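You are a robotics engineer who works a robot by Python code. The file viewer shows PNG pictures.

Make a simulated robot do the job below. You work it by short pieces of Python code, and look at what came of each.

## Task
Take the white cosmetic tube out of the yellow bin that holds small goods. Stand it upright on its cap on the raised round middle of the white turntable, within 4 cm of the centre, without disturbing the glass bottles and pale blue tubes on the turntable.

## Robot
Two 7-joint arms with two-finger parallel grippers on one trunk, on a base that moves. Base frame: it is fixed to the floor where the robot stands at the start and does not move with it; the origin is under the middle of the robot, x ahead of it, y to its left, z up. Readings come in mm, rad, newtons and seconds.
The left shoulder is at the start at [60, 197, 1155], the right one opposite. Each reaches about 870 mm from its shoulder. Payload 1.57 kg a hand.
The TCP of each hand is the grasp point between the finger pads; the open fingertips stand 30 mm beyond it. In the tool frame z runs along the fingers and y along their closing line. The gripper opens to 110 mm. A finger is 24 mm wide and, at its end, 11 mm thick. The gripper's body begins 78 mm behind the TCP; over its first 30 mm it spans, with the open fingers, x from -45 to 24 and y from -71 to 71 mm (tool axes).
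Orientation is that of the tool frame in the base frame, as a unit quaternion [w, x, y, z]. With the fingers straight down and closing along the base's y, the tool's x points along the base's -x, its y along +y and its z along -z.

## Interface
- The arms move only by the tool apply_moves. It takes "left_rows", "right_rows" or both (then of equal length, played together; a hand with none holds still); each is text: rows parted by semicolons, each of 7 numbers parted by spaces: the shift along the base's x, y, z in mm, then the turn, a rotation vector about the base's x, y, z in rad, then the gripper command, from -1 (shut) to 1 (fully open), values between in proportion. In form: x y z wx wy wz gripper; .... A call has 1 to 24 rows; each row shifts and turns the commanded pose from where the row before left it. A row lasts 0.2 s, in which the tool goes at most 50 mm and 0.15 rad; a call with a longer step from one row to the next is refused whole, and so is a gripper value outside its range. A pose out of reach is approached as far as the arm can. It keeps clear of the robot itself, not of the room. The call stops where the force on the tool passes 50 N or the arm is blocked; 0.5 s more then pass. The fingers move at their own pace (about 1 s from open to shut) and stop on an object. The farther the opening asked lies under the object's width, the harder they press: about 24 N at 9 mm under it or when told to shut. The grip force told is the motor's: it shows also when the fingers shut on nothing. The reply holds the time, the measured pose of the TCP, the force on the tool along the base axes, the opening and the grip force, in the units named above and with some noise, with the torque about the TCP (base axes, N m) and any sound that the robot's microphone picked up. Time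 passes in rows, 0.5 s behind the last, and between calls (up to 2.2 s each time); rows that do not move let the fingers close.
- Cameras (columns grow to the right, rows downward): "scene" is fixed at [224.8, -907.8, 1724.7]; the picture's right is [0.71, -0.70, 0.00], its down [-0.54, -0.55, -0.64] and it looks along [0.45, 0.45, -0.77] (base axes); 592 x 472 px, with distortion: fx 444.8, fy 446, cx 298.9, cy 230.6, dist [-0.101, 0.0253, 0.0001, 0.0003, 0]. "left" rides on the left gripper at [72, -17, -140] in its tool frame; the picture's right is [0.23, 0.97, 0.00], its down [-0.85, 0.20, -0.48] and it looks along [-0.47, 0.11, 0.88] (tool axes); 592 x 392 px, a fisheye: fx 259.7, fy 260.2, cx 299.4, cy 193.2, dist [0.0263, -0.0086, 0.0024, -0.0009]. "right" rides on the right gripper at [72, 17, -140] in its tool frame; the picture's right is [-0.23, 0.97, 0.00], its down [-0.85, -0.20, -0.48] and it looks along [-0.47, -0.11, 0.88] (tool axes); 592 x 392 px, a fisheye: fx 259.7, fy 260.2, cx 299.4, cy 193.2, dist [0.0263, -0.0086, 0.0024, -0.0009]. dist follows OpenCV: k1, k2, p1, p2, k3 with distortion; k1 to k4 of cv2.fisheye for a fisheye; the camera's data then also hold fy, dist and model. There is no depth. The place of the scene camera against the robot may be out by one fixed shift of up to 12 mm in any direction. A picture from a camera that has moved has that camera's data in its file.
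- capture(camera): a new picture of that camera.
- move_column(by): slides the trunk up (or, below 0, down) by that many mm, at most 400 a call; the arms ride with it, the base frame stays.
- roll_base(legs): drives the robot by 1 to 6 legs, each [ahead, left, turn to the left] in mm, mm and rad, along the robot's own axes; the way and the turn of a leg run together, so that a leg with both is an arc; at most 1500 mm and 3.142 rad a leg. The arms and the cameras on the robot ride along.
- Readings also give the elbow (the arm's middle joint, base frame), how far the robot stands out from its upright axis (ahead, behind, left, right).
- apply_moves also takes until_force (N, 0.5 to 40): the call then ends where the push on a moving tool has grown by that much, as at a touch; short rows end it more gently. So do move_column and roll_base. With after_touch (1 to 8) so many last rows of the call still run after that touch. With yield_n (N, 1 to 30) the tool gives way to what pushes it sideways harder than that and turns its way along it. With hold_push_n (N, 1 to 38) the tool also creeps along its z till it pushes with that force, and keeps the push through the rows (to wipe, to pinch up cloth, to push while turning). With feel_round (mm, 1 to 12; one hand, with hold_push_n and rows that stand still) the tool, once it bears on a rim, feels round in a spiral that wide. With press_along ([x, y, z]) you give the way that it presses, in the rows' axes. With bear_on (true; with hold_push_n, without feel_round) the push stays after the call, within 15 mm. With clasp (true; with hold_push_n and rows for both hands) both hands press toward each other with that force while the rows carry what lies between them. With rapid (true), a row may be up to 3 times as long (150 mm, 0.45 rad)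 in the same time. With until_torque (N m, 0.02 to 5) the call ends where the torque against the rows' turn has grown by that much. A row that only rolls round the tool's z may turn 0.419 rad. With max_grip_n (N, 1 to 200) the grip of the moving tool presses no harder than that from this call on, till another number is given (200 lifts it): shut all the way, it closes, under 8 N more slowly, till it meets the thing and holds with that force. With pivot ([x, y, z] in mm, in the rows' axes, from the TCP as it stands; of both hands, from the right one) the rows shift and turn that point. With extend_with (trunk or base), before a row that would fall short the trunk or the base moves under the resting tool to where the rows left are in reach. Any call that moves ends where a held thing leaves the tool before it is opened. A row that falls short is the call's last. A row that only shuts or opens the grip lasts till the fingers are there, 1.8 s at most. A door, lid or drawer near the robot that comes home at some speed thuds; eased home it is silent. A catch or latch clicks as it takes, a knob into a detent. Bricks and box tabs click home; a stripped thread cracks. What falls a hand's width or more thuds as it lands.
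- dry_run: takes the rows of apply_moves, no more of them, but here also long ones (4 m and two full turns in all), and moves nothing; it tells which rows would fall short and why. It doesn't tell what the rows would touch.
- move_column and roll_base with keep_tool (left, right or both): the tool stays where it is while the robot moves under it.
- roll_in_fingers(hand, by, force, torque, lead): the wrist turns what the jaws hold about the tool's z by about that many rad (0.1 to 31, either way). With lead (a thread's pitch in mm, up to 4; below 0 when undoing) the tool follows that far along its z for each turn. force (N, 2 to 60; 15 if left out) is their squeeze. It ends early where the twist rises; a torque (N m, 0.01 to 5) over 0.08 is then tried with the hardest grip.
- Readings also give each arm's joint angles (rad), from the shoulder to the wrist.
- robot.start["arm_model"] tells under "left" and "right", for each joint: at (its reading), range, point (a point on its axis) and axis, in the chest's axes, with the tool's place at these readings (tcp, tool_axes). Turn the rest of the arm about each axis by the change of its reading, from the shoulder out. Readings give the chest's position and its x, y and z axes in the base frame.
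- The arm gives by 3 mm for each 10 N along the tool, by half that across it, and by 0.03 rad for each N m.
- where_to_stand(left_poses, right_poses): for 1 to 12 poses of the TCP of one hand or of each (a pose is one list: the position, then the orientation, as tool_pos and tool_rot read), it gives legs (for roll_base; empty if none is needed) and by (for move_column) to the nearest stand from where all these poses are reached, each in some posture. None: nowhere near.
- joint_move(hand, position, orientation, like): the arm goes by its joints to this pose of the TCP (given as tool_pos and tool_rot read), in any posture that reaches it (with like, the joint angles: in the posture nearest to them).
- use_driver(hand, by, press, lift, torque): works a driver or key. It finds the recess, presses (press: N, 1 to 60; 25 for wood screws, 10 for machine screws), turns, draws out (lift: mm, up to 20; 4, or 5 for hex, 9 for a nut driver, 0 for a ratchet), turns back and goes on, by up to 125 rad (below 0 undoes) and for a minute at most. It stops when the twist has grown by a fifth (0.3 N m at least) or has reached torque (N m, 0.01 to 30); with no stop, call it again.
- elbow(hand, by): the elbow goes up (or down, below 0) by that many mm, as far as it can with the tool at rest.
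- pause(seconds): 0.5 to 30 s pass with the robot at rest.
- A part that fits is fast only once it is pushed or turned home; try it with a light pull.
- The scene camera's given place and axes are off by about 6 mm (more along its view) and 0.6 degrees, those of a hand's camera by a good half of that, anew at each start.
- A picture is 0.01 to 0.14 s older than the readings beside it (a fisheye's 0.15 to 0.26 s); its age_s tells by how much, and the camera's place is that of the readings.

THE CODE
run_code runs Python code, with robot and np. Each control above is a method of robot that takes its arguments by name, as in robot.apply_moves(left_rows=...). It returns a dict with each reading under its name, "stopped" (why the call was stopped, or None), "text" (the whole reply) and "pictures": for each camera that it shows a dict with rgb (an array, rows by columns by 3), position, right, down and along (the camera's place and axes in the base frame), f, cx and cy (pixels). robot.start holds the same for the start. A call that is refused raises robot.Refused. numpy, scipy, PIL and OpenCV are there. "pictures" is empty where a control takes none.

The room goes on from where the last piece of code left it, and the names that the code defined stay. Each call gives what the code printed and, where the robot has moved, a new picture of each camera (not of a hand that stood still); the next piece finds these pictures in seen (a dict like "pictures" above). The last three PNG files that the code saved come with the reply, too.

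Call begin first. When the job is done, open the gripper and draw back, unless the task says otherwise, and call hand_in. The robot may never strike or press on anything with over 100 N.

Request:
begin()

```text
The code runs in /workdir/runs/start0.
clock: 0.0
left_tool_pos: [353.4, 142.9, 1090.7]
left_tool_rot: [-0.001, 0.0, 1.0, -0.001]
left_force: [-0.3, -0.2, 0.5]
left_torque: [0.01, 0.01, -0.03]
left_opening: 109.9
left_gripper_force: 0.0
left_joint angles: [-0.161, -0.065, 0.024, 2.189, 0.002, 1.018, 0.183]
left_elbow: [74.3, 193.5, 1466.2]
right_tool_pos: [363.5, -115.7, 1077.4]
right_tool_rot: [-0.001, 0.0, 1.0, 0.0]
right_force: [0.2, 0.5, -1.1]
right_torque: [0.02, -0.01, 0.04]
right_opening: 109.8
right_gripper_force: 0.1
right_joint angles: [-0.18, 0.002, 0.086, 2.161, 0.0, 0.979, 0.265]
right_elbow: [93.8, -188.8, 1469.2]
trunk travel left (down, up): [-650.0, 340.0]
robot x, y, heading: [-1.9, -0.1, 0.003]
stands out: [412.0, 289.0, 274.0, 275.0]
chest position: [1.4, -1.0, 1155.3]
chest axes: [[1.0, 0.0, -0.0013], [0.0, 1.0, -0.0001], [0.0013, 0.0001, 1.0]]
at 0 s; pictures: scene, right, left
```

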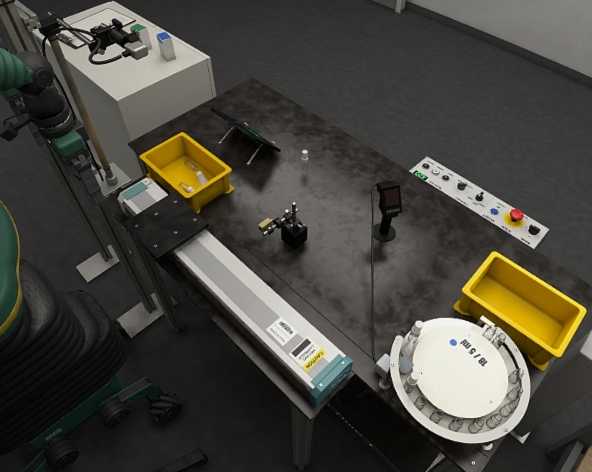

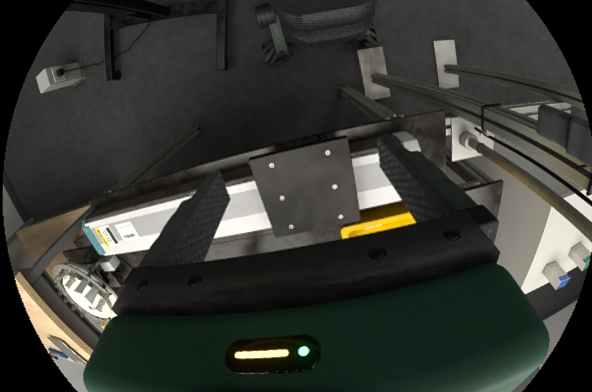

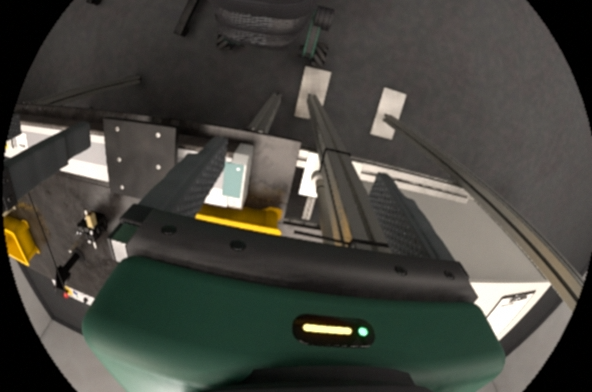

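```python
from PIL import Image
import cv2
print(robot.start.keys())
for k,v in robot.start['pictures'].items():
    print(k,{a:b for a,b in v.items() if a!='rgb'})
print(robot.start['arm_model'])
im=robot.start['pictures']['scene']['rgb']
Image.fromarray(im).resize((592*3,472*3),Image.LANCZOS).save('s.png')
Image.fromarray(im[115:235,110:260]).resize((150*7,120*7),Image.LANCZOS).save('s1.png')
Image.fromarray(im[290:460,365:565]).resize((200*6,170*6),Image.LANCZOS).save('s2.png')
```

```text
dict_keys(['stopped', 'text', 'clock', 'left_tool_pos', 'left_tool_rot', 'left_force', 'left_torque', 'left_opening', 'left_gripper_force', 'left_joint angles', 'left_elbow', 'right_tool_pos', 'right_tool_rot', 'right_force', 'right_torque', 'right_opening', 'right_gripper_force', 'right_joint angles', 'right_elbow', 'trunk travel left (down, up)', 'robot x, y, heading', 'stands out', 'chest position', 'chest axes', 'pictures', 'arm_model'])
scene {'position': array([ 224.8, -907.8, 1724.7]), 'right': array([ 0.7138, -0.7004,  0.    ]), 'down': array([-0.5406, -0.5509, -0.6358]), 'along': array([ 0.4453,  0.4538, -0.7718]), 'f': 444.8, 'cx': 298.9, 'cy': 230.6, 'fy': 446.0, 'dist': array([-1.01e-01,  2.53e-02,  1.00e-04,  3.00e-04,  0.00e+00]), 'model': 'radial', 'age_s': 0.077}
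right {'position': array([ 292.2,  -98.6, 1219. ]), 'right': array([ 0.2277,  0.9738, -0.001 ]), 'down': array([ 0.8558, -0.1997,  0.4773]), 'along': array([ 0.4645, -0.1095, -0.8787]), 'f': 259.7, 'cx': 299.4, 'cy': 193.2, 'fy': 260.2, 'dist': array([ 0.0263, -0.0086,  0.0024, -0.0009]), 'model': 'fisheye', 'age_s': 0.188}
left {'position': array([ 281.1,  125.5, 1230.7]), 'right': array([-2.286e-01,  9.735e-01,  8.000e-04]), 'down': array([0.856 , 0.2006, 0.4765]), 'along': array([ 0.4638,  0.1097, -0.8791]), 'f': 259.7, 'cx': 299.4, 'cy': 193.2, 'fy': 260.2, 'dist': array([ 0.0263, -0.0086,  0.0024, -0.0009]), 'model': 'fisheye', 'age_s': 0.178}
{'left': {'at': [-0.16022, -0.0651, 0.02391, 2.18864, 0.00175, 1.01788, 0.18309], 'range': [[-2.25147, 2.25147], [-0.31416, 2.70526], [-2.56563, 2.56563], [0.03491, 2.56563], [-2.86234, 2.86234], [-2.00713, 2.00713], [-3.00197, 3.00197]], 'point': [[58.7, 197.1, -98.9], [58.5, 197.1, 1.1], [52.4, 198.1, 94.0], [73.0, 193.8, 313.3], [174.2, 175.0, 291.7], [350.4, 142.4, 181.4], [350.5, 142.4, 111.4]], 'axis': [[-0.0013, -0.0001, 1.0], [0.1596, 0.9872, 0.0003], [0.0655, -0.0103, -0.9978], [0.183, 0.9831, 0.0019], [-0.8375, 0.1549, 0.5241], [0.1821, 0.9833, 0.0004], [-0.0014, -0.0001, 1.0]], 'slides': [False, False, False, False, False, False, False], 'tcp': [350.7, 142.5, -61.6], 'tool_axes': [[-1.0, 0.0001, -0.0014], [0.0001, 1.0, 0.0001], [0.0014, 0.0001, -1.0]]}, 'right': {'at': [-0.17959, 0.00175, 0.08517, 2.16072, -0.00052, 0.97896, 0.26494], 'range': [[-2.25147, 2.25147], [-0.31416, 2.70526], [-2.56563, 2.56563], [0.03491, 2.56563], [-2.86234, 2.86234], [-2.00713, 2.00713], [-3.00197, 3.00197]], 'point': [[58.7, -197.3, -99.0], [58.5, -197.3, 1.0], [58.6, -197.3, 94.2], [92.9, -187.9, 311.6], [191.4, -161.2, 286.0], [360.1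, -115.5, 168.9], [360.2, -115.5, 98.9]], 'axis': [[0.0013, 0.0001, -1.0], [-0.1786, 0.9839, -0.0001], [0.0005, 0.0002, 1.0], [-0.2617, 0.9652, -0.0001], [0.8018, 0.2173, -0.5567], [-0.262, 0.9651, -0.0006], [0.0015, -0.0002, -1.0]], 'slides': [False, False, False, False, False, False, False], 'tcp': [360.4, -115.6, -74.1], 'tool_axes': [[-1.0, -0.0001, -0.0015], [-0.0001, 1.0, -0.0002], [0.0015, -0.0002, -1.0]]}}
at 0 s; pictures: s.png, s1.png, s2.png
```

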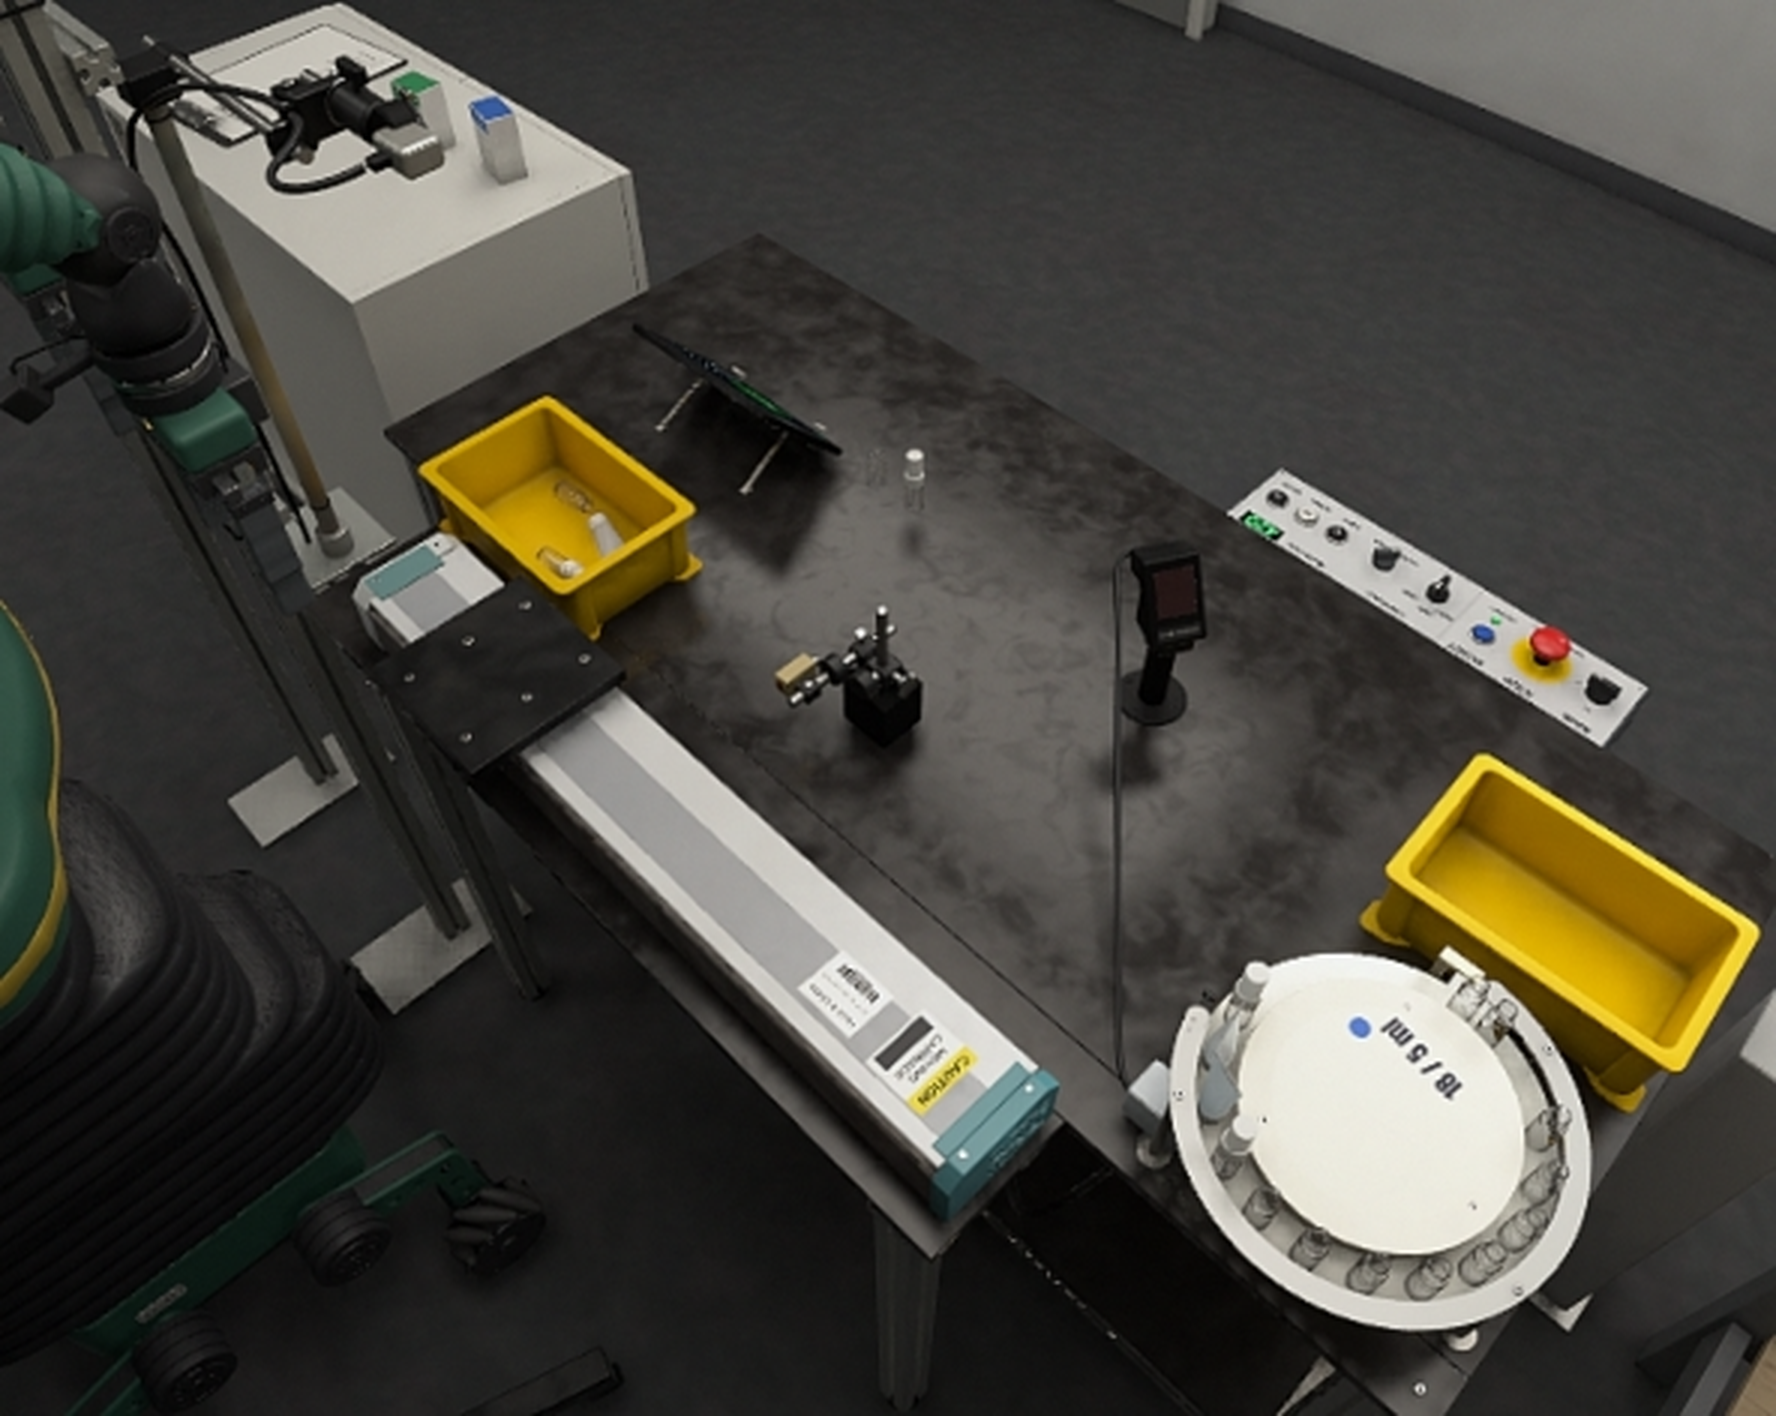

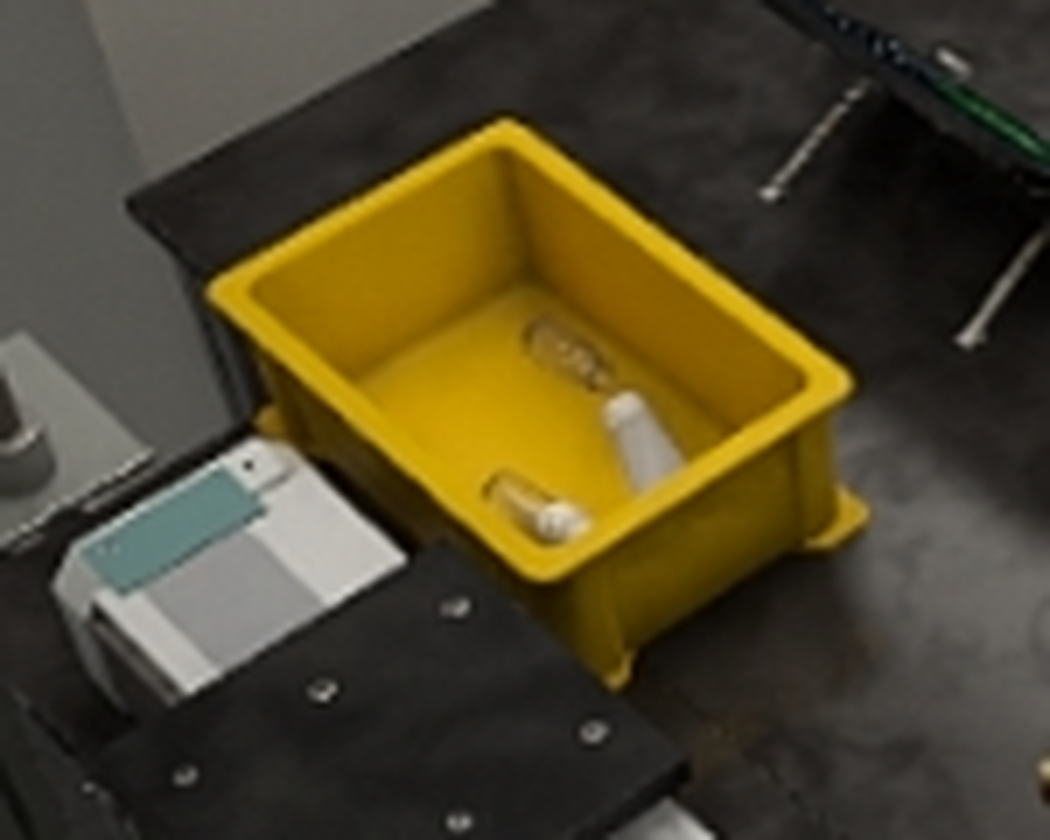

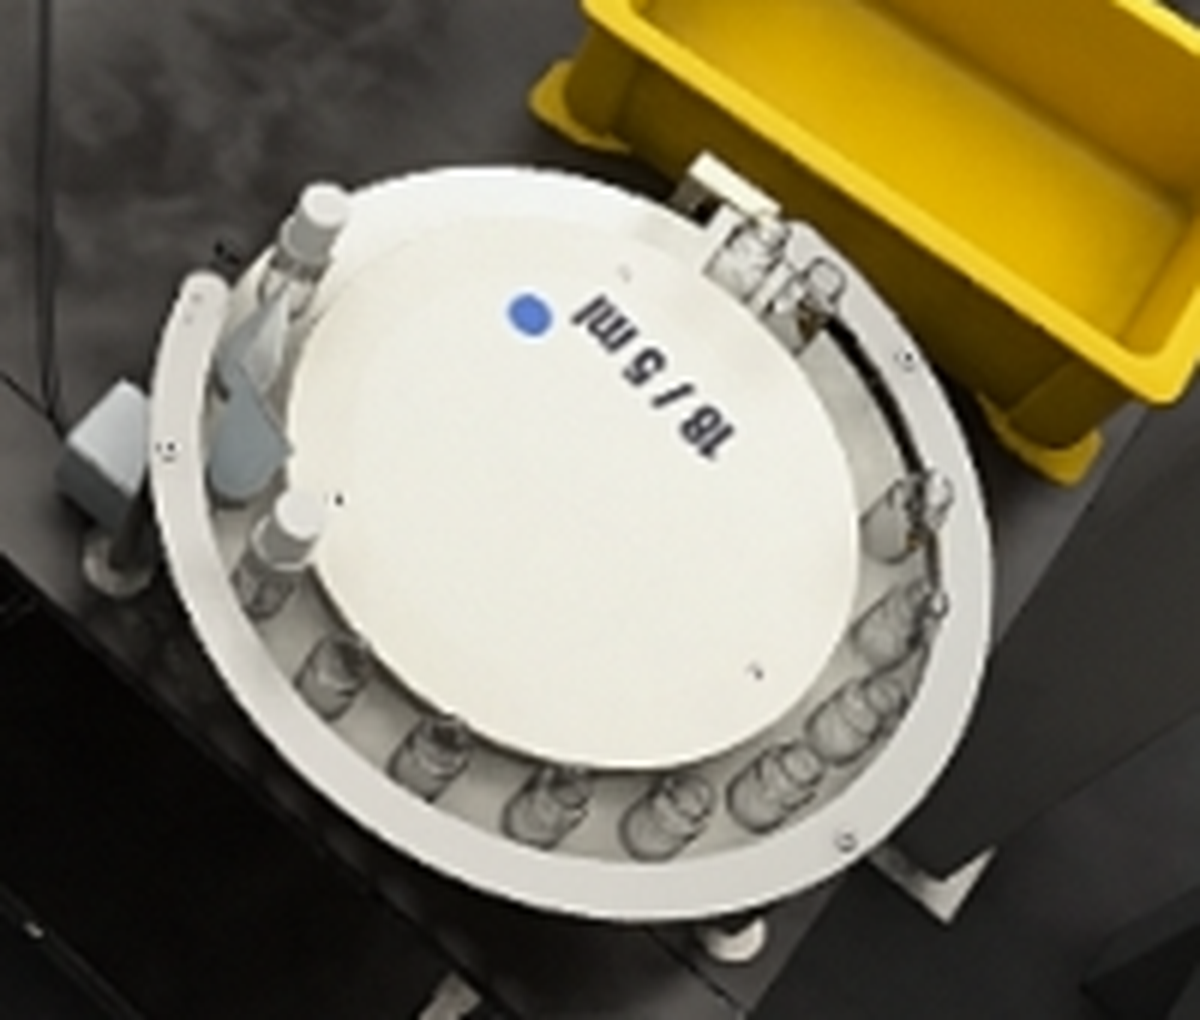

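```python
from scipy.spatial.transform import Rotation as Rot
def KD(c):
    return np.array([[c['f'],0,c['cx']],[0,c['fy'],c['cy']],[0,0,1.]]),np.array(c['dist'],float)
def RM(c):
    return np.array([c['right'],c['down'],c['along']],float)
def ray(c,u,v):
    K,D=KD(c); p=np.array([[[u,v]]],float)
    if c['model']=='fisheye':
        x=(u-c['cx'])/c['f']; y=(v-c['cy'])/c['fy']; td=np.hypot(x,y); t=td
        for _ in range(20):
            t=td/(1+D[0]*t**2+D[1]*t**4+D[2]*t**6+D[3]*t**8)
        d=np.array([np.sin(t)*x/max(td,1e-9),np.sin(t)*y/max(td,1e-9),np.cos(t)])
    else:
        q=cv2.undistortPoints(p,K,D)[0,0]; d=np.array([q[0],q[1],1.])
    d=RM(c).T@d
    return np.array(c['position'],float),d/np.linalg.norm(d)
def proj(c,P):
    P=np.atleast_2d(np.array(P,float)); K,D=KD(c)
    q=(P-np.array(c['position']))@RM(c).T
    if c['model']=='fisheye':
        r=np.hypot(q[:,0],q[:,1]); t=np.arctan2(r,q[:,2])
        td=t*(1+D[0]*t**2+D[1]*t**4+D[2]*t**6+D[3]*t**8)
        return np.c_[c['cx']+c['f']*td*q[:,0]/r,c['cy']+c['fy']*td*q[:,1]/r]
    return cv2.projectPoints(q.reshape(-1,1,3),np.zeros(3),np.zeros(3),K,D)[0][:,0]
def atz(c,u,v,z):
    o,d=ray(c,u,v); return o+d*(z-o[2])/d[2]
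def tri(*obs):
    A=np.zeros((3,3));b=np.zeros(3);rs=[]
    for c,u,v in obs:
        o,d=ray(c,u,v);M=np.eye(3)-np.outer(d,d);A+=M;b+=M@o;rs.append((o,M))
    P=np.linalg.solve(A,b)
    return P.round(1),[round(float(np.linalg.norm(M@(P-o))),1) for o,M in rs]
def crop(c,x0,y0,x1,y1,s,name,grid=True):
    im=Image.fromarray(c['rgb'][y0:y1,x0:x1]).resize(((x1-x0)*s,(y1-y0)*s),Image.BICUBIC)
    a=np.array(im)
    if grid:
        st=10 if s>=6 else 20 if s>=3 else 50
        for x in range((x0//st+1)*st,x1,st):
            X=int((x-x0+.5)*s); cv2.line(a,(X,0),(X,8),(0,255,255),1); cv2.putText(a,str(x),(X-12,20),0,.35,(0,255,255),1)
        for y in range((y0//st+1)*st,y1,st):
            Y=int((y-y0+.5)*s); cv2.line(a,(0,Y),(8,Y),(0,255,255),1); cv2.putText(a,str(y),(10,Y+4),0,.35,(0,255,255),1)
    Image.fromarray(a).save(name)
P0=robot.start['pictures']
crop(P0['right'],0,0,592,392,3,'r.png')
crop(P0['left'],0,0,592,392,3,'l.png')
```

```text
at 0 s; pictures: r.png, l.png
```

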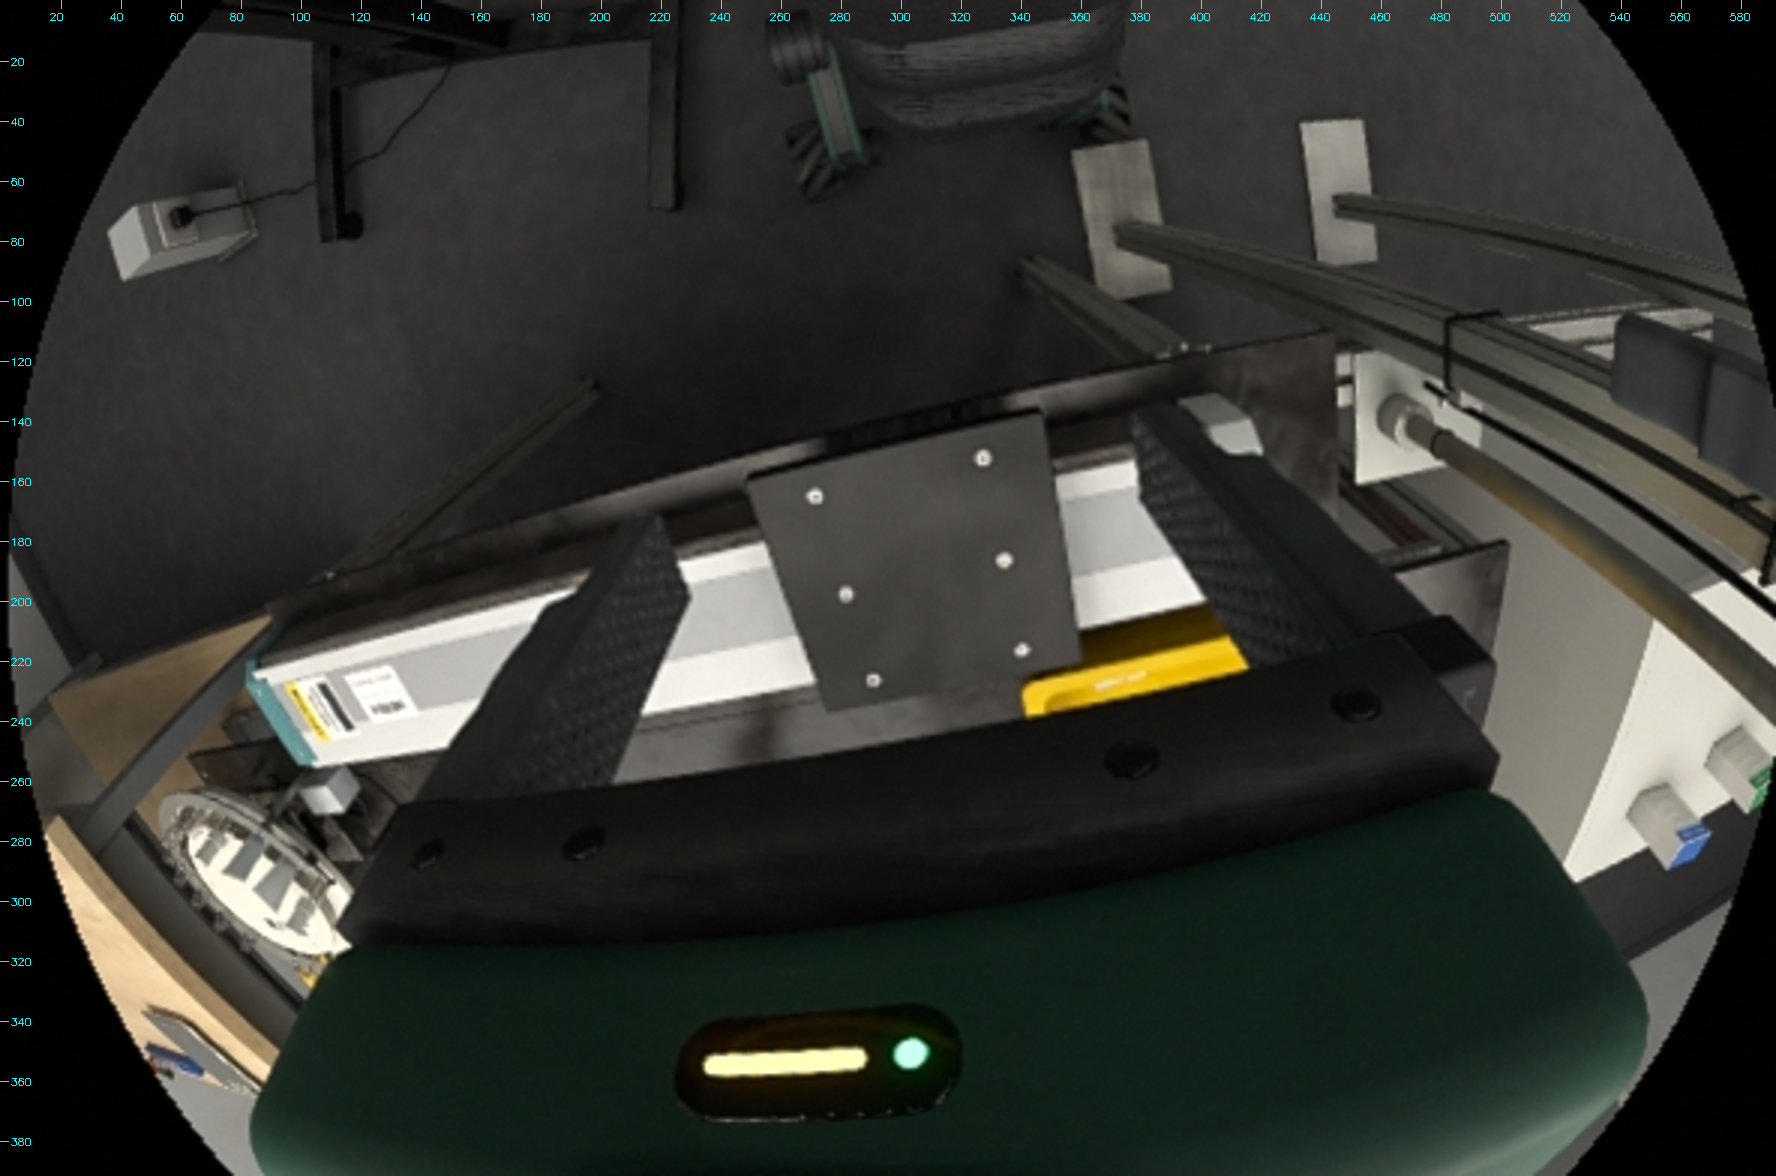

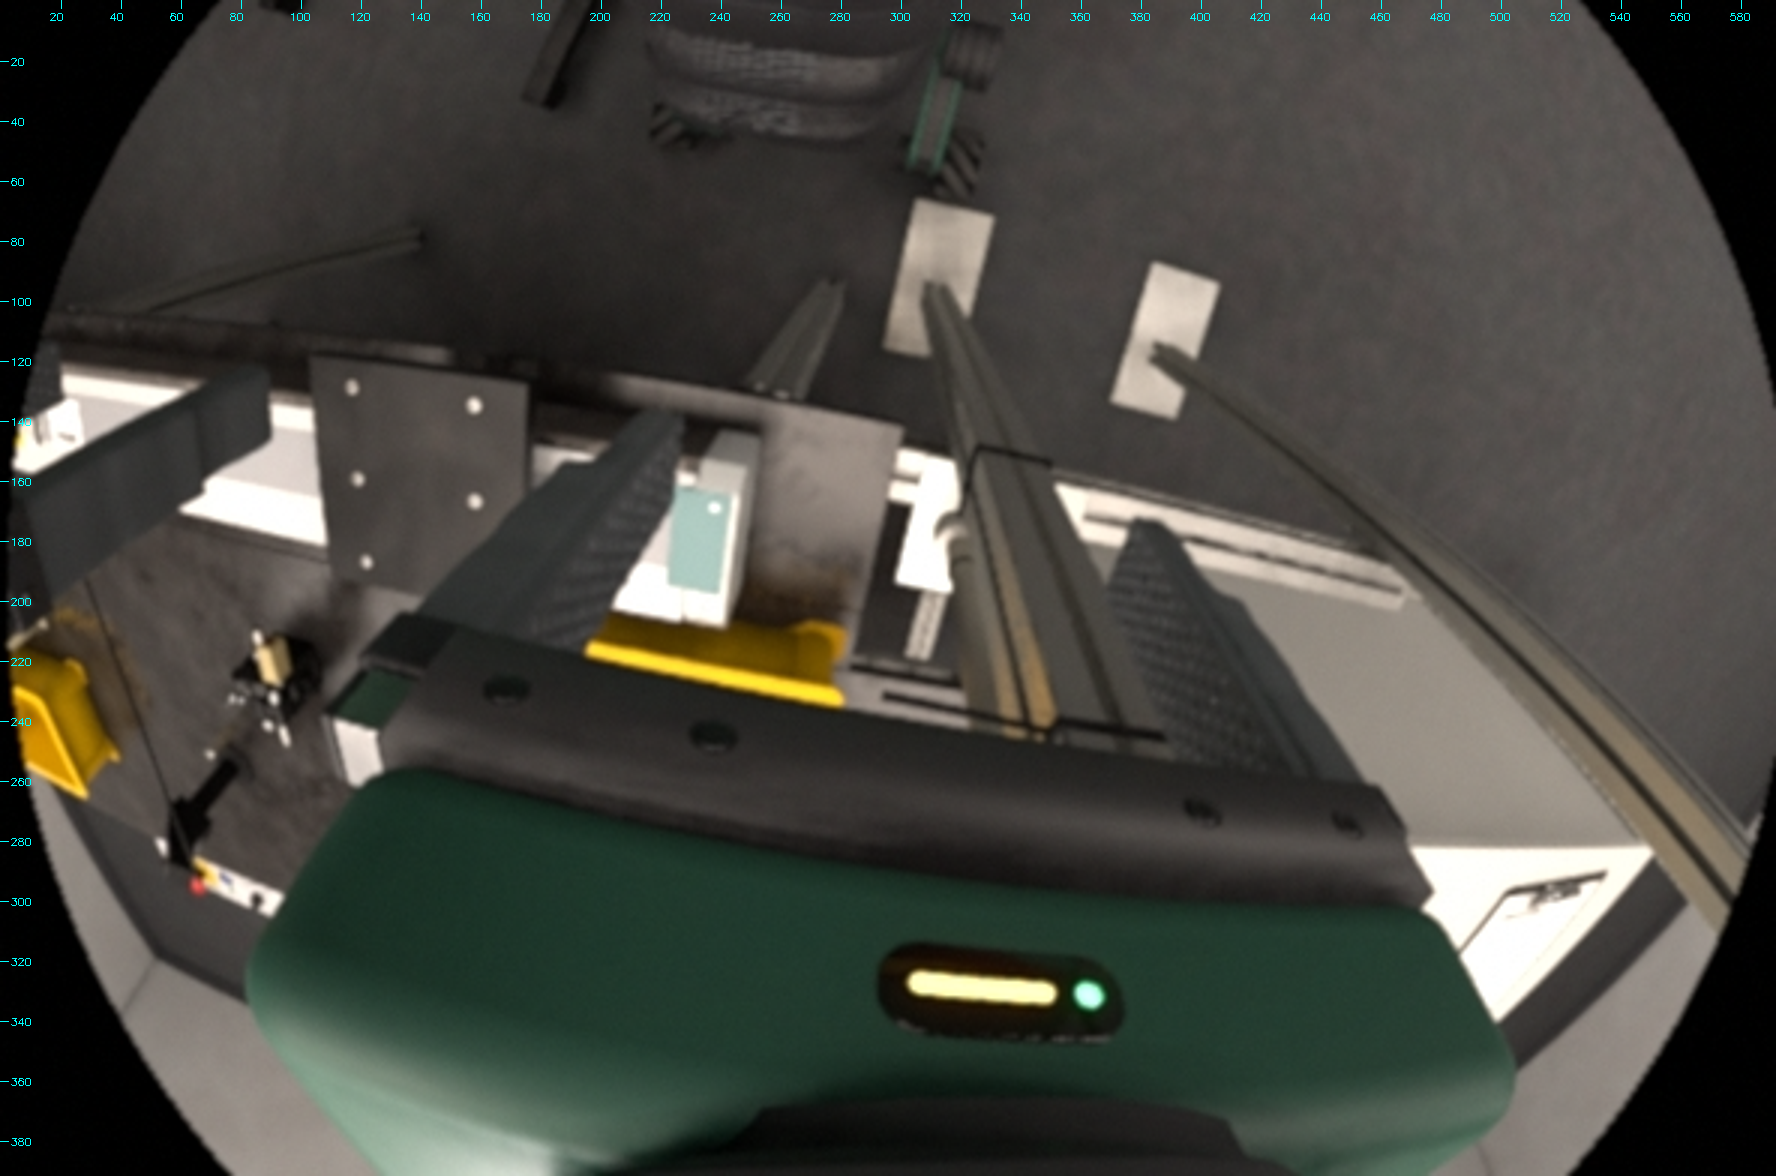

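```python
S=P0['scene'];R=P0['right'];L=P0['left']
f=lambda c,x,y:(c,(x+.5)/3-.5,(y+.5)/3-.5)
sc=[(525,605),(468,640),(410,678),(585,659),(527,697),(466,737)]
rr=[(1021,650),(1004,560),(982,457),(873,680),(846,594),(815,496)]
for a,b in zip(sc,rr): print('screw',tri(f(S,*a),f(R,*b)))
print('screw L',tri(f(S,410,678),f(R,982,457),f(L,475,405)),tri(f(S,466,737),f(R,815,496),f(L,352,386)))
print('bin corner near right',tri(f(S,562,594),f(R,1022,686),f(L,587,648)))
print('bin corner near left',tri(f(S,420,470),f(L,843,697)))
print('table corner',tri(f(S,386,431),f(R,1507,542)))
print('rod base',tri(f(S,335,535),f(R,1400,418)))
print('pole foot',tri(f(R,1122,236),f(L,932,290)),tri(f(R,1340,205),f(L,1155,350)))
print('blue box',tri(f(S,491,108),f(R,1690,845)))
print('tie',tri(f(R,1450,320),f(L,977,447)))
print('teal',tri(f(S,1028,1087),f(R,305,755)))
for z in (700,750,800):
  print(z,[atz(*f(S,*p),z).round() for p in [(386,431),(760,235),(600,520),(612,555),(1380,1115),(885,735),(1152,700)]])
```

```text
screw (array([555.9, -85.3, 846.9]), [5.7, 5.7])
screw (array([494.2, -86. , 849.4]), [5.5, 5.5])
screw (array([433.3, -87.4, 850.5]), [5.0, 5.0])
screw (array([ 557.7, -174.7,  845. ]), [5.5, 5.5])
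screw (array([ 496.2, -174.9,  846.5]), [5.0, 5.0])
screw (array([ 434.5, -175.5,  848.7]), [4.3, 4.3])
screw L (array([433.7, -84.3, 844.5]), [6.5, 4.9, 3.4]) (array([ 434.7, -173.4,  844. ]), [5.5, 4.4, 3.3])
bin corner near right (array([620.2, -53.3, 787.5]), [11.9, 35.4, 27.3])
bin corner near left (array([589.5, 161.5, 833.4]), [7.1, 7.1])
table corner (array([635.7, 358.9, 739.5]), [9.1, 9.1])
rod base (array([493.1, 206.7, 774.4]), [9.7, 9.7])
pole foot (array([417.5, 207.9,  53.3]), [3.0, 3.0]) (array([406.1, 544. , 118.4]), [1.0, 1.0])
blue box (array([1032.8,  689.2,  875.2]), [6.8, 6.8])
tie (array([401.8, 196.8, 835.4]), [0.5, 0.5])
teal (array([ 559.7, -698.6,  812.9]), [1.7, 1.7])
700 [array([660., 423., 700.]), array([1262.,  427.,  700.]), array([753., 107., 700.]), array([729.,  53., 700.]), array([ 786., -890.,  700.]), array([ 770., -334.,  700.]), array([ 990., -489.,  700.])]
750 [array([639., 358., 750.]), array([1211.,  361.,  750.]), array([727.,  58., 750.]), array([705.,   6., 750.]), array([ 758., -891.,  750.]), array([ 744., -362.,  750.]), array([ 953., -509.,  750.])]
800 [array([618., 293., 800.]), array([1161.,  296.,  800.]), array([701.,   8., 800.]), array([680., -41., 800.]), array([ 731., -892.,  800.]), array([ 717., -390.,  800.]), array([ 915., -530.,  800.])]
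at 0 s; pictures: none, as the robot has not moved
```

```python
for z in (1100,1150,1200,1250,1300,1350):
  print(z,[atz(*f(S,*p),z).round() for p in [(155,95),(305,120),(420,150),(350,70),(290,185)]])
crop(S,0,0,180,200,6,'s1.png')
```

```text
1100 [array([ 596.,  575., 1100.]), array([ 680.,  398., 1100.]), array([ 728.,  255., 1100.]), array([ 766.,  464., 1100.]), array([ 609.,  291., 1100.])]
1150 [array([ 567.,  457., 1150.]), array([ 644.,  294., 1150.]), array([ 688.,  162., 1150.]), array([ 723.,  354., 1150.]), array([ 578.,  195., 1150.])]
1200 [array([ 537.,  338., 1200.]), array([ 607.,  189., 1200.]), array([ 648.,   69., 1200.]), array([ 680.,  245., 1200.]), array([ 548.,   99., 1200.])]
1250 [array([ 507.,  219., 1250.]), array([ 571.,   85., 1250.]), array([ 607.,  -24., 1250.]), array([ 636.,  135., 1250.]), array([ 517.,    3., 1250.])]
1300 [array([ 477.,  101., 1300.]), array([ 534.,  -20., 1300.]), array([ 567., -117., 1300.]), array([ 593.,   25., 1300.]), array([ 486.,  -93., 1300.])]
1350 [array([ 448.,  -18., 1350.]), array([ 498., -124., 1350.]), array([ 527., -210., 1350.]), array([ 550.,  -85., 1350.]), array([ 455., -189., 1350.])]
at 0 s; pictures: s1.png
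```

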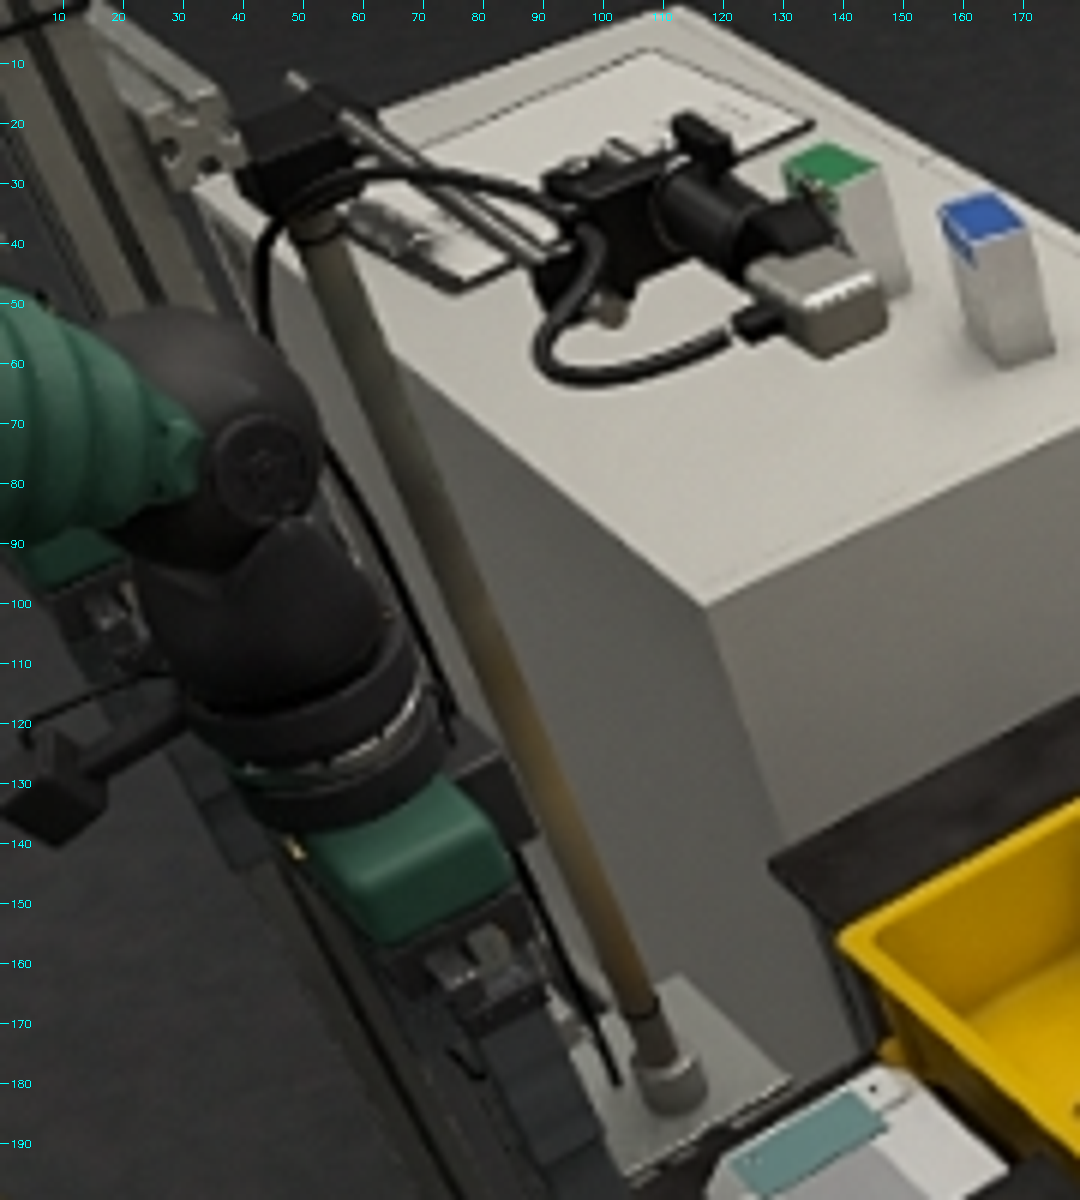

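```python
last=robot.start
grip={'left':1.0,'right':1.0}
def q2R(q): return Rot.from_quat([q[1],q[2],q[3],q[0]])
def R2q(r):
    q=r.as_quat(); return [float(q[3]),float(q[0]),float(q[1]),float(q[2])]
def pose(h): return np.array(last[h+'_tool_pos'],float),q2R(last[h+'_tool_rot'])
RD=Rot.from_matrix(np.diag([-1.,1,-1]))
def Rz(a): return Rot.from_rotvec([0,0,np.radians(a)])
def Ry(a): return Rot.from_rotvec([0,np.radians(a),0])
def Rx(a): return Rot.from_rotvec([np.radians(a),0,0])
def mkrows(h,p,r=None,g=None,step=35,rstep=0.11,frm=None):
    p0,r0=frm if frm else pose(h)
    if p is None: p=p0
    d=np.array(p,float)-p0
    w=np.zeros(3) if r is None else (r*r0.inv()).as_rotvec()
    n=int(max(1,np.ceil(np.linalg.norm(d)/step),np.ceil(np.linalg.norm(w)/rstep)))
    g=grip[h] if g is None else g
    return [' '.join('%.4f'%v for v in [*(d/n),*(w/n),g]) for i in range(n)]
def show(r,h='right'):
    print('t',r['clock'],'stopped',r['stopped'],'| pos',r[h+'_tool_pos'],'rot',r[h+'_tool_rot'],'F',r[h+'_force'],'open',r[h+'_opening'],'gf',r[h+'_gripper_force'],'\n  elbow',r[h+'_elbow'],'j',r[h+'_joint angles'])
def go(h,p,r=None,g=None,step=35,rstep=0.11,**kw):
    global last
    rows=mkrows(h,p,r,g,step,rstep)
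    if g is not None: grip[h]=g
    for i in range(0,len(rows),24):
        last=robot.apply_moves(**{h+'_rows':';'.join(rows[i:i+24])},**kw)
        if last['stopped']: print(last['text']); break
    show(last,h); return last
def dry(h,*pr):
    rows=[];frm=pose(h)
    for p,r in pr:
        rows+=mkrows(h,p,r,step=150,rstep=.4,frm=frm); frm=(np.array(p,float),r)
    o=robot.dry_run(**{h+'_rows':';'.join(rows)}); print(o['text'])
r1=Rz(25)*Ry(-55)*RD
dry('right',([430,-200,1077],r1))
```

```text
right hand would fall short: row 3 (row 3: joint 4 at its end (1 is at the shoulder); short by 34.0 mm and 0.349 rad; the last pose is in reach with the trunk moved by -100.0 mm; with extend_with the robot looks for a place from which the rows are in reach)
at 0 s; pictures: scene
```

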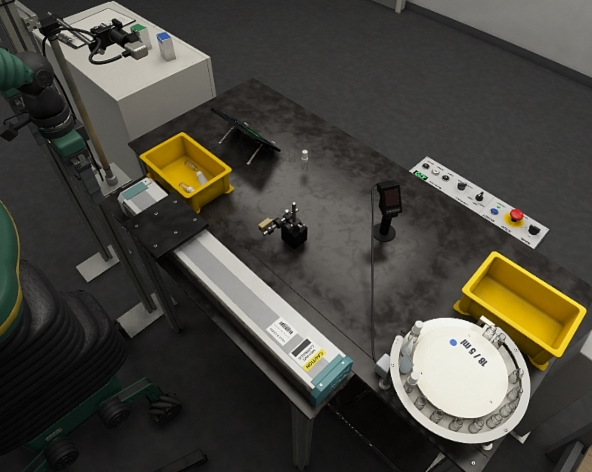

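```python
r1=Rz(25)*Ry(-55)*RD
p1=[560,-230,1060]
o=robot.dry_run(right_rows=';'.join(mkrows('right',p1,r1)));print(o['text'])
if 'short' not in o['text']:
    go('right',p1,r1)
```

```text
every row is in reach
t 2.5 stopped None | pos [557.6, -231.7, 1057.6] rot [0.451, -0.192, 0.866, 0.1] F [0.7, -0.3, -0.9] open 109.8 gf 0.0 
  elbow [192.4, -236.3, 1438.2] j [0.274, 0.333, -0.091, 2.218, 1.84, 0.675, -2.416]
at 2 s; pictures: scene, right
```

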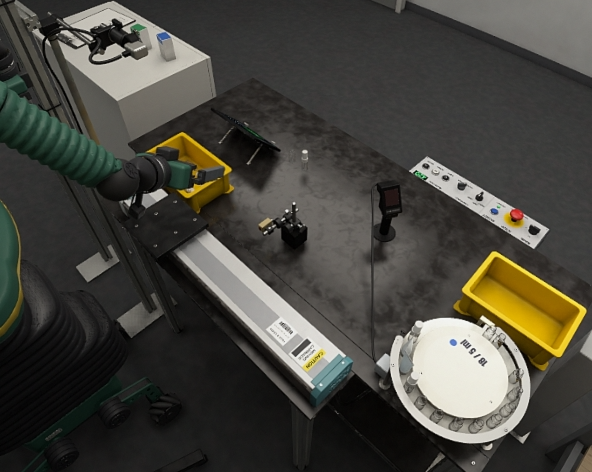

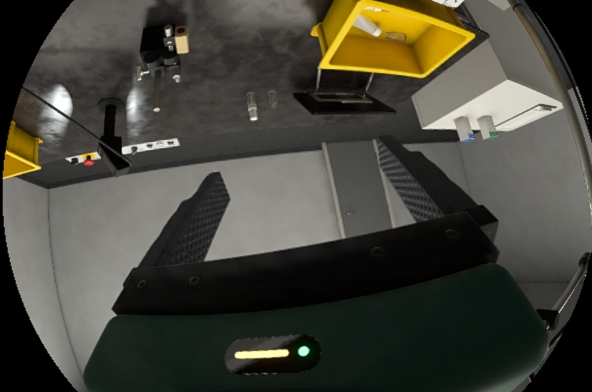

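```python
R1=seen['right'];S1=seen['scene']
crop(R1,290,0,500,120,7,'a.png')
crop(R1,480,180,592,392,5,'b.png')
crop(S,125,120,245,225,10,'c.png')
print(proj(R1,[[507,219,1250],[571,85,1250],[607,-24,1250],[517,3,1250]]))
```

```text
[[592.02264279 261.85814417]
 [535.12524146 294.26925434]
 [475.5104664  325.62063186]
 [548.21675793 326.14837802]]
at 2 s; pictures: a.png, b.png, c.png
```

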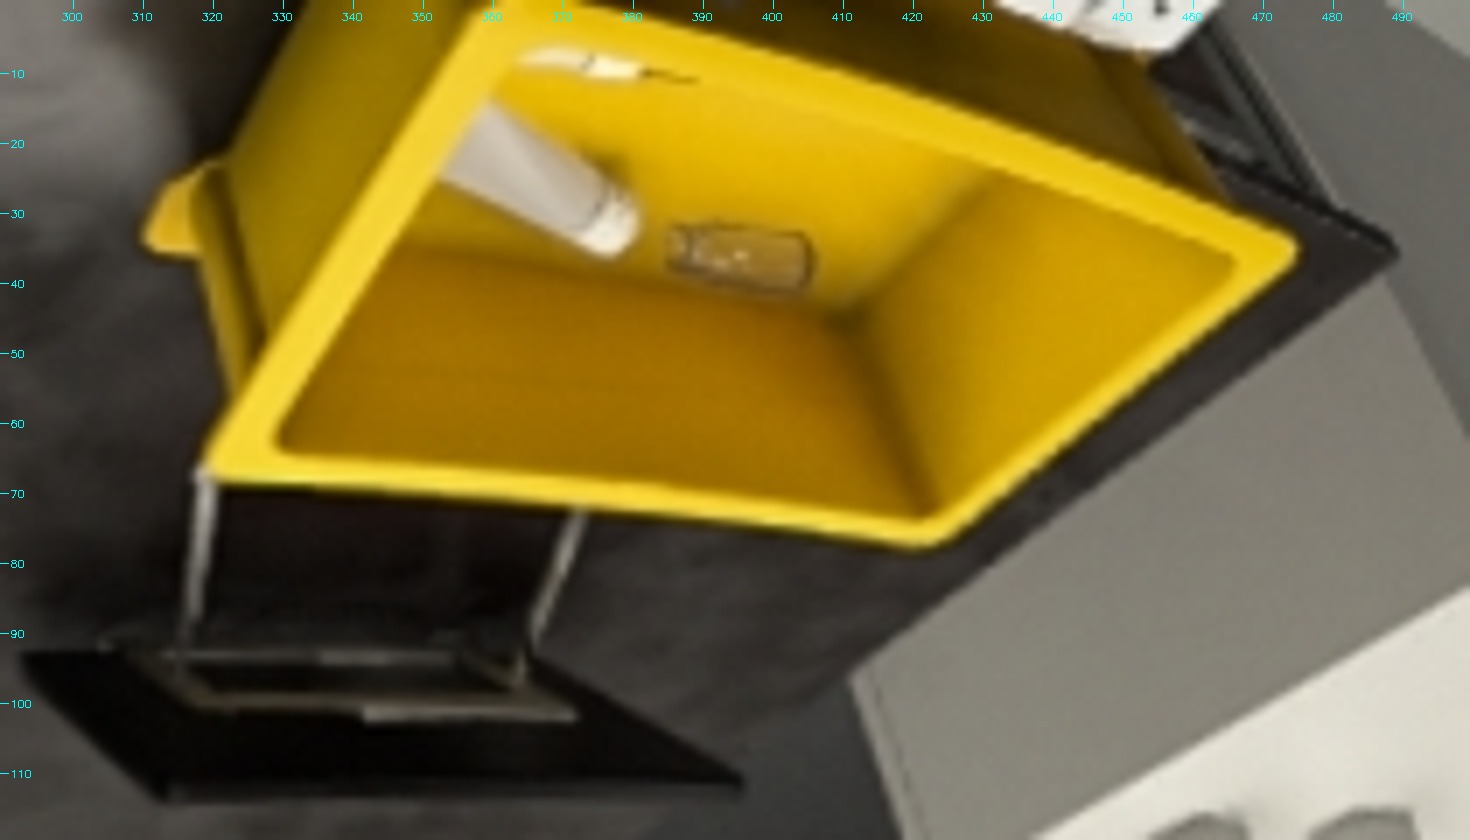

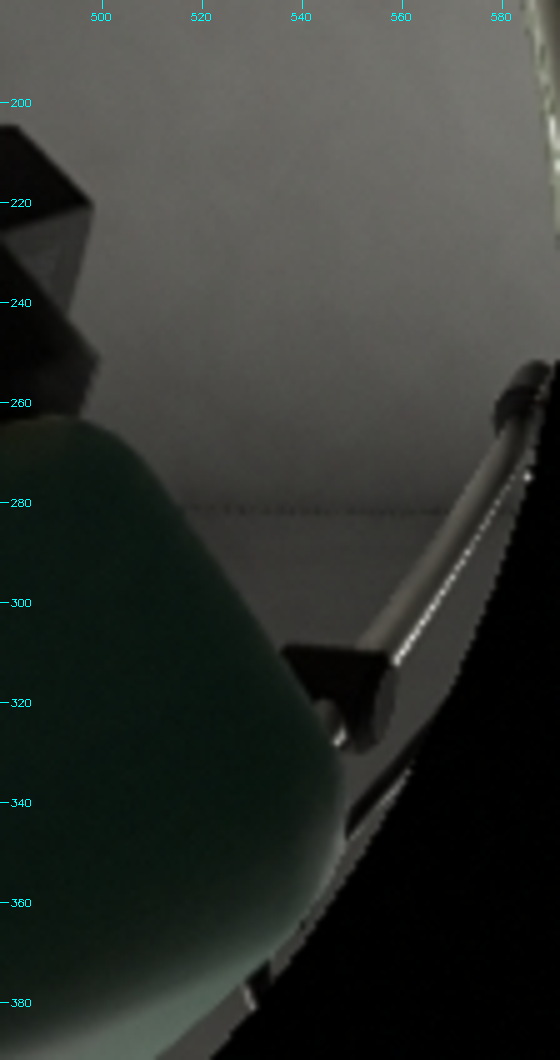

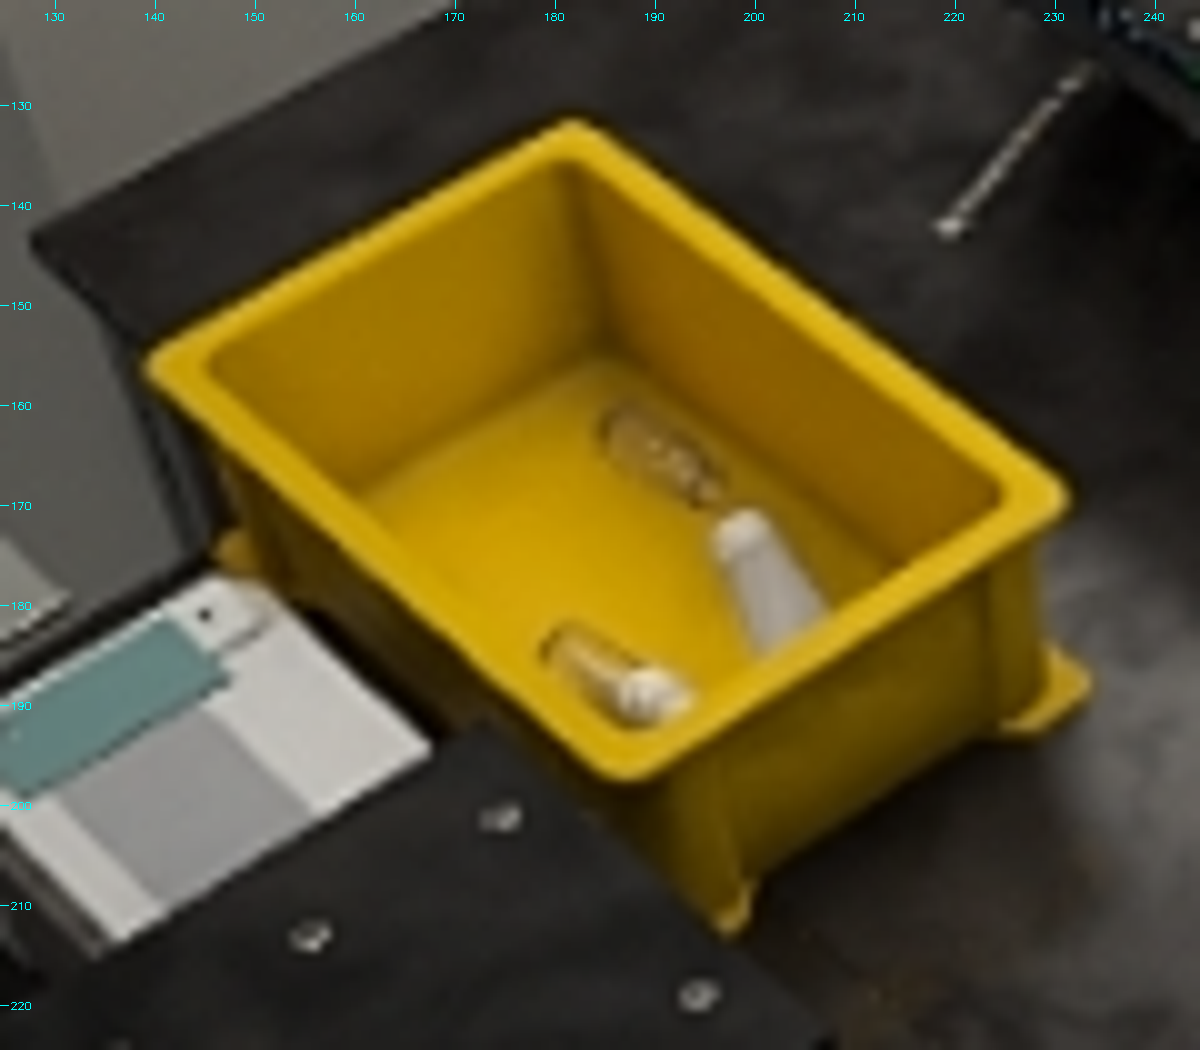

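```python
print('rim far right',tri((S,231.5,169.3),(R1,318.5,67)))
print('rim far left',tri((S,182,131.5),(R1,422,77.5)))
print('rim near left',tri((S,139.3,156.3),(R1,475,35.5)))
print('floor far left',tri((S,184.5,155),(R1,410,45)))
print('cap',tri((S,198.5,172.5),(R1,377,32.5)))
print('vial',tri((S,186,162),(R1,404,37)))
print('spray cap',tri((S,189,188.5),(R1,377,9.3)))
print('table corner',tri((S,127.7,143.7),(R1,489.5,36)))
print('clamp1',tri((S,51,28),(R1,584,258)))
print('clamp2',tri((S,97,43),(R1,549,318)))
print('table bottle top',tri((S,304.5,152),(R1,253,117)))
```

```text
rim far right (array([761.4, -80.4, 825.2]), [7.1, 7.1])
rim far left (array([774.6, 197.6, 809.1]), [5.3, 5.3])
rim near left (array([616.1, 226.5, 785.6]), [0.5, 0.5])
floor far left (array([749.4, 170.9, 737.5]), [6.0, 6.0])
cap (array([721.6,  49.4, 753.2]), [7.0, 7.0])
vial (array([735.2, 143.7, 731.3]), [6.5, 6.5])
spray cap (array([648.3,  -6.2, 773.5]), [6.2, 6.2])
table corner (array([656.4, 424.5, 699. ]), [1.7, 1.7])
clamp1 (array([ 521.1,  240.1, 1248.5]), [6.2, 6.2])
clamp2 (array([ 539.6,   47.7, 1265.6]), [6.2, 6.2])
table bottle top (array([ 980.5, -165.2,  812.5]), [6.2, 6.2])
at 2 s; pictures: none, as the robot has not moved
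```

```python
def ortho(c,z,x0,x1,y0,y1,s,gain=1.0,st=100):
    xs=np.arange(x1,x0,-s);ys=np.arange(y1,y0,-s)
    X,Y=np.meshgrid(xs,ys,indexing='ij')
    P=np.c_[X.ravel(),Y.ravel(),np.full(X.size,z)]
    uv=proj(c,P).reshape(len(xs),len(ys),2).astype(np.float32)
    a=cv2.remap(c['rgb'],uv[...,0],uv[...,1],cv2.INTER_CUBIC)
    a=(255*(a/255.)**(1/gain)).astype(np.uint8).copy()
    b=a.copy()
    for x in range(int(np.ceil(x0/st))*st,int(x1),st):
        r=int(round((x1-x)/s));cv2.line(b,(0,r),(a.shape[1],r),(0,255,255),1);cv2.putText(a,str(x),(2,r-2),0,.4,(0,255,255),1)
    for y in range(int(np.ceil(y0/st))*st,int(y1),st):
        r=int(round((y1-y)/s));cv2.line(b,(r,0),(r,a.shape[0]),(0,255,255),1);cv2.putText(a,str(y),(r+2,12),0,.4,(0,255,255),1)
    return cv2.addWeighted(a,.78,b,.22,0)
Image.fromarray(ortho(R,0,-500,900,-1500,700,2,1.8)).save('a.png')
Image.fromarray(ortho(S,0,-100,900,-1500,700,2,1.8)).save('b.png')
Image.fromarray(ortho(S,745,300,1300,-1200,500,1.4,1.3)).save('c.png')
```

```text
at 2 s; pictures: a.png, b.png, c.png
```

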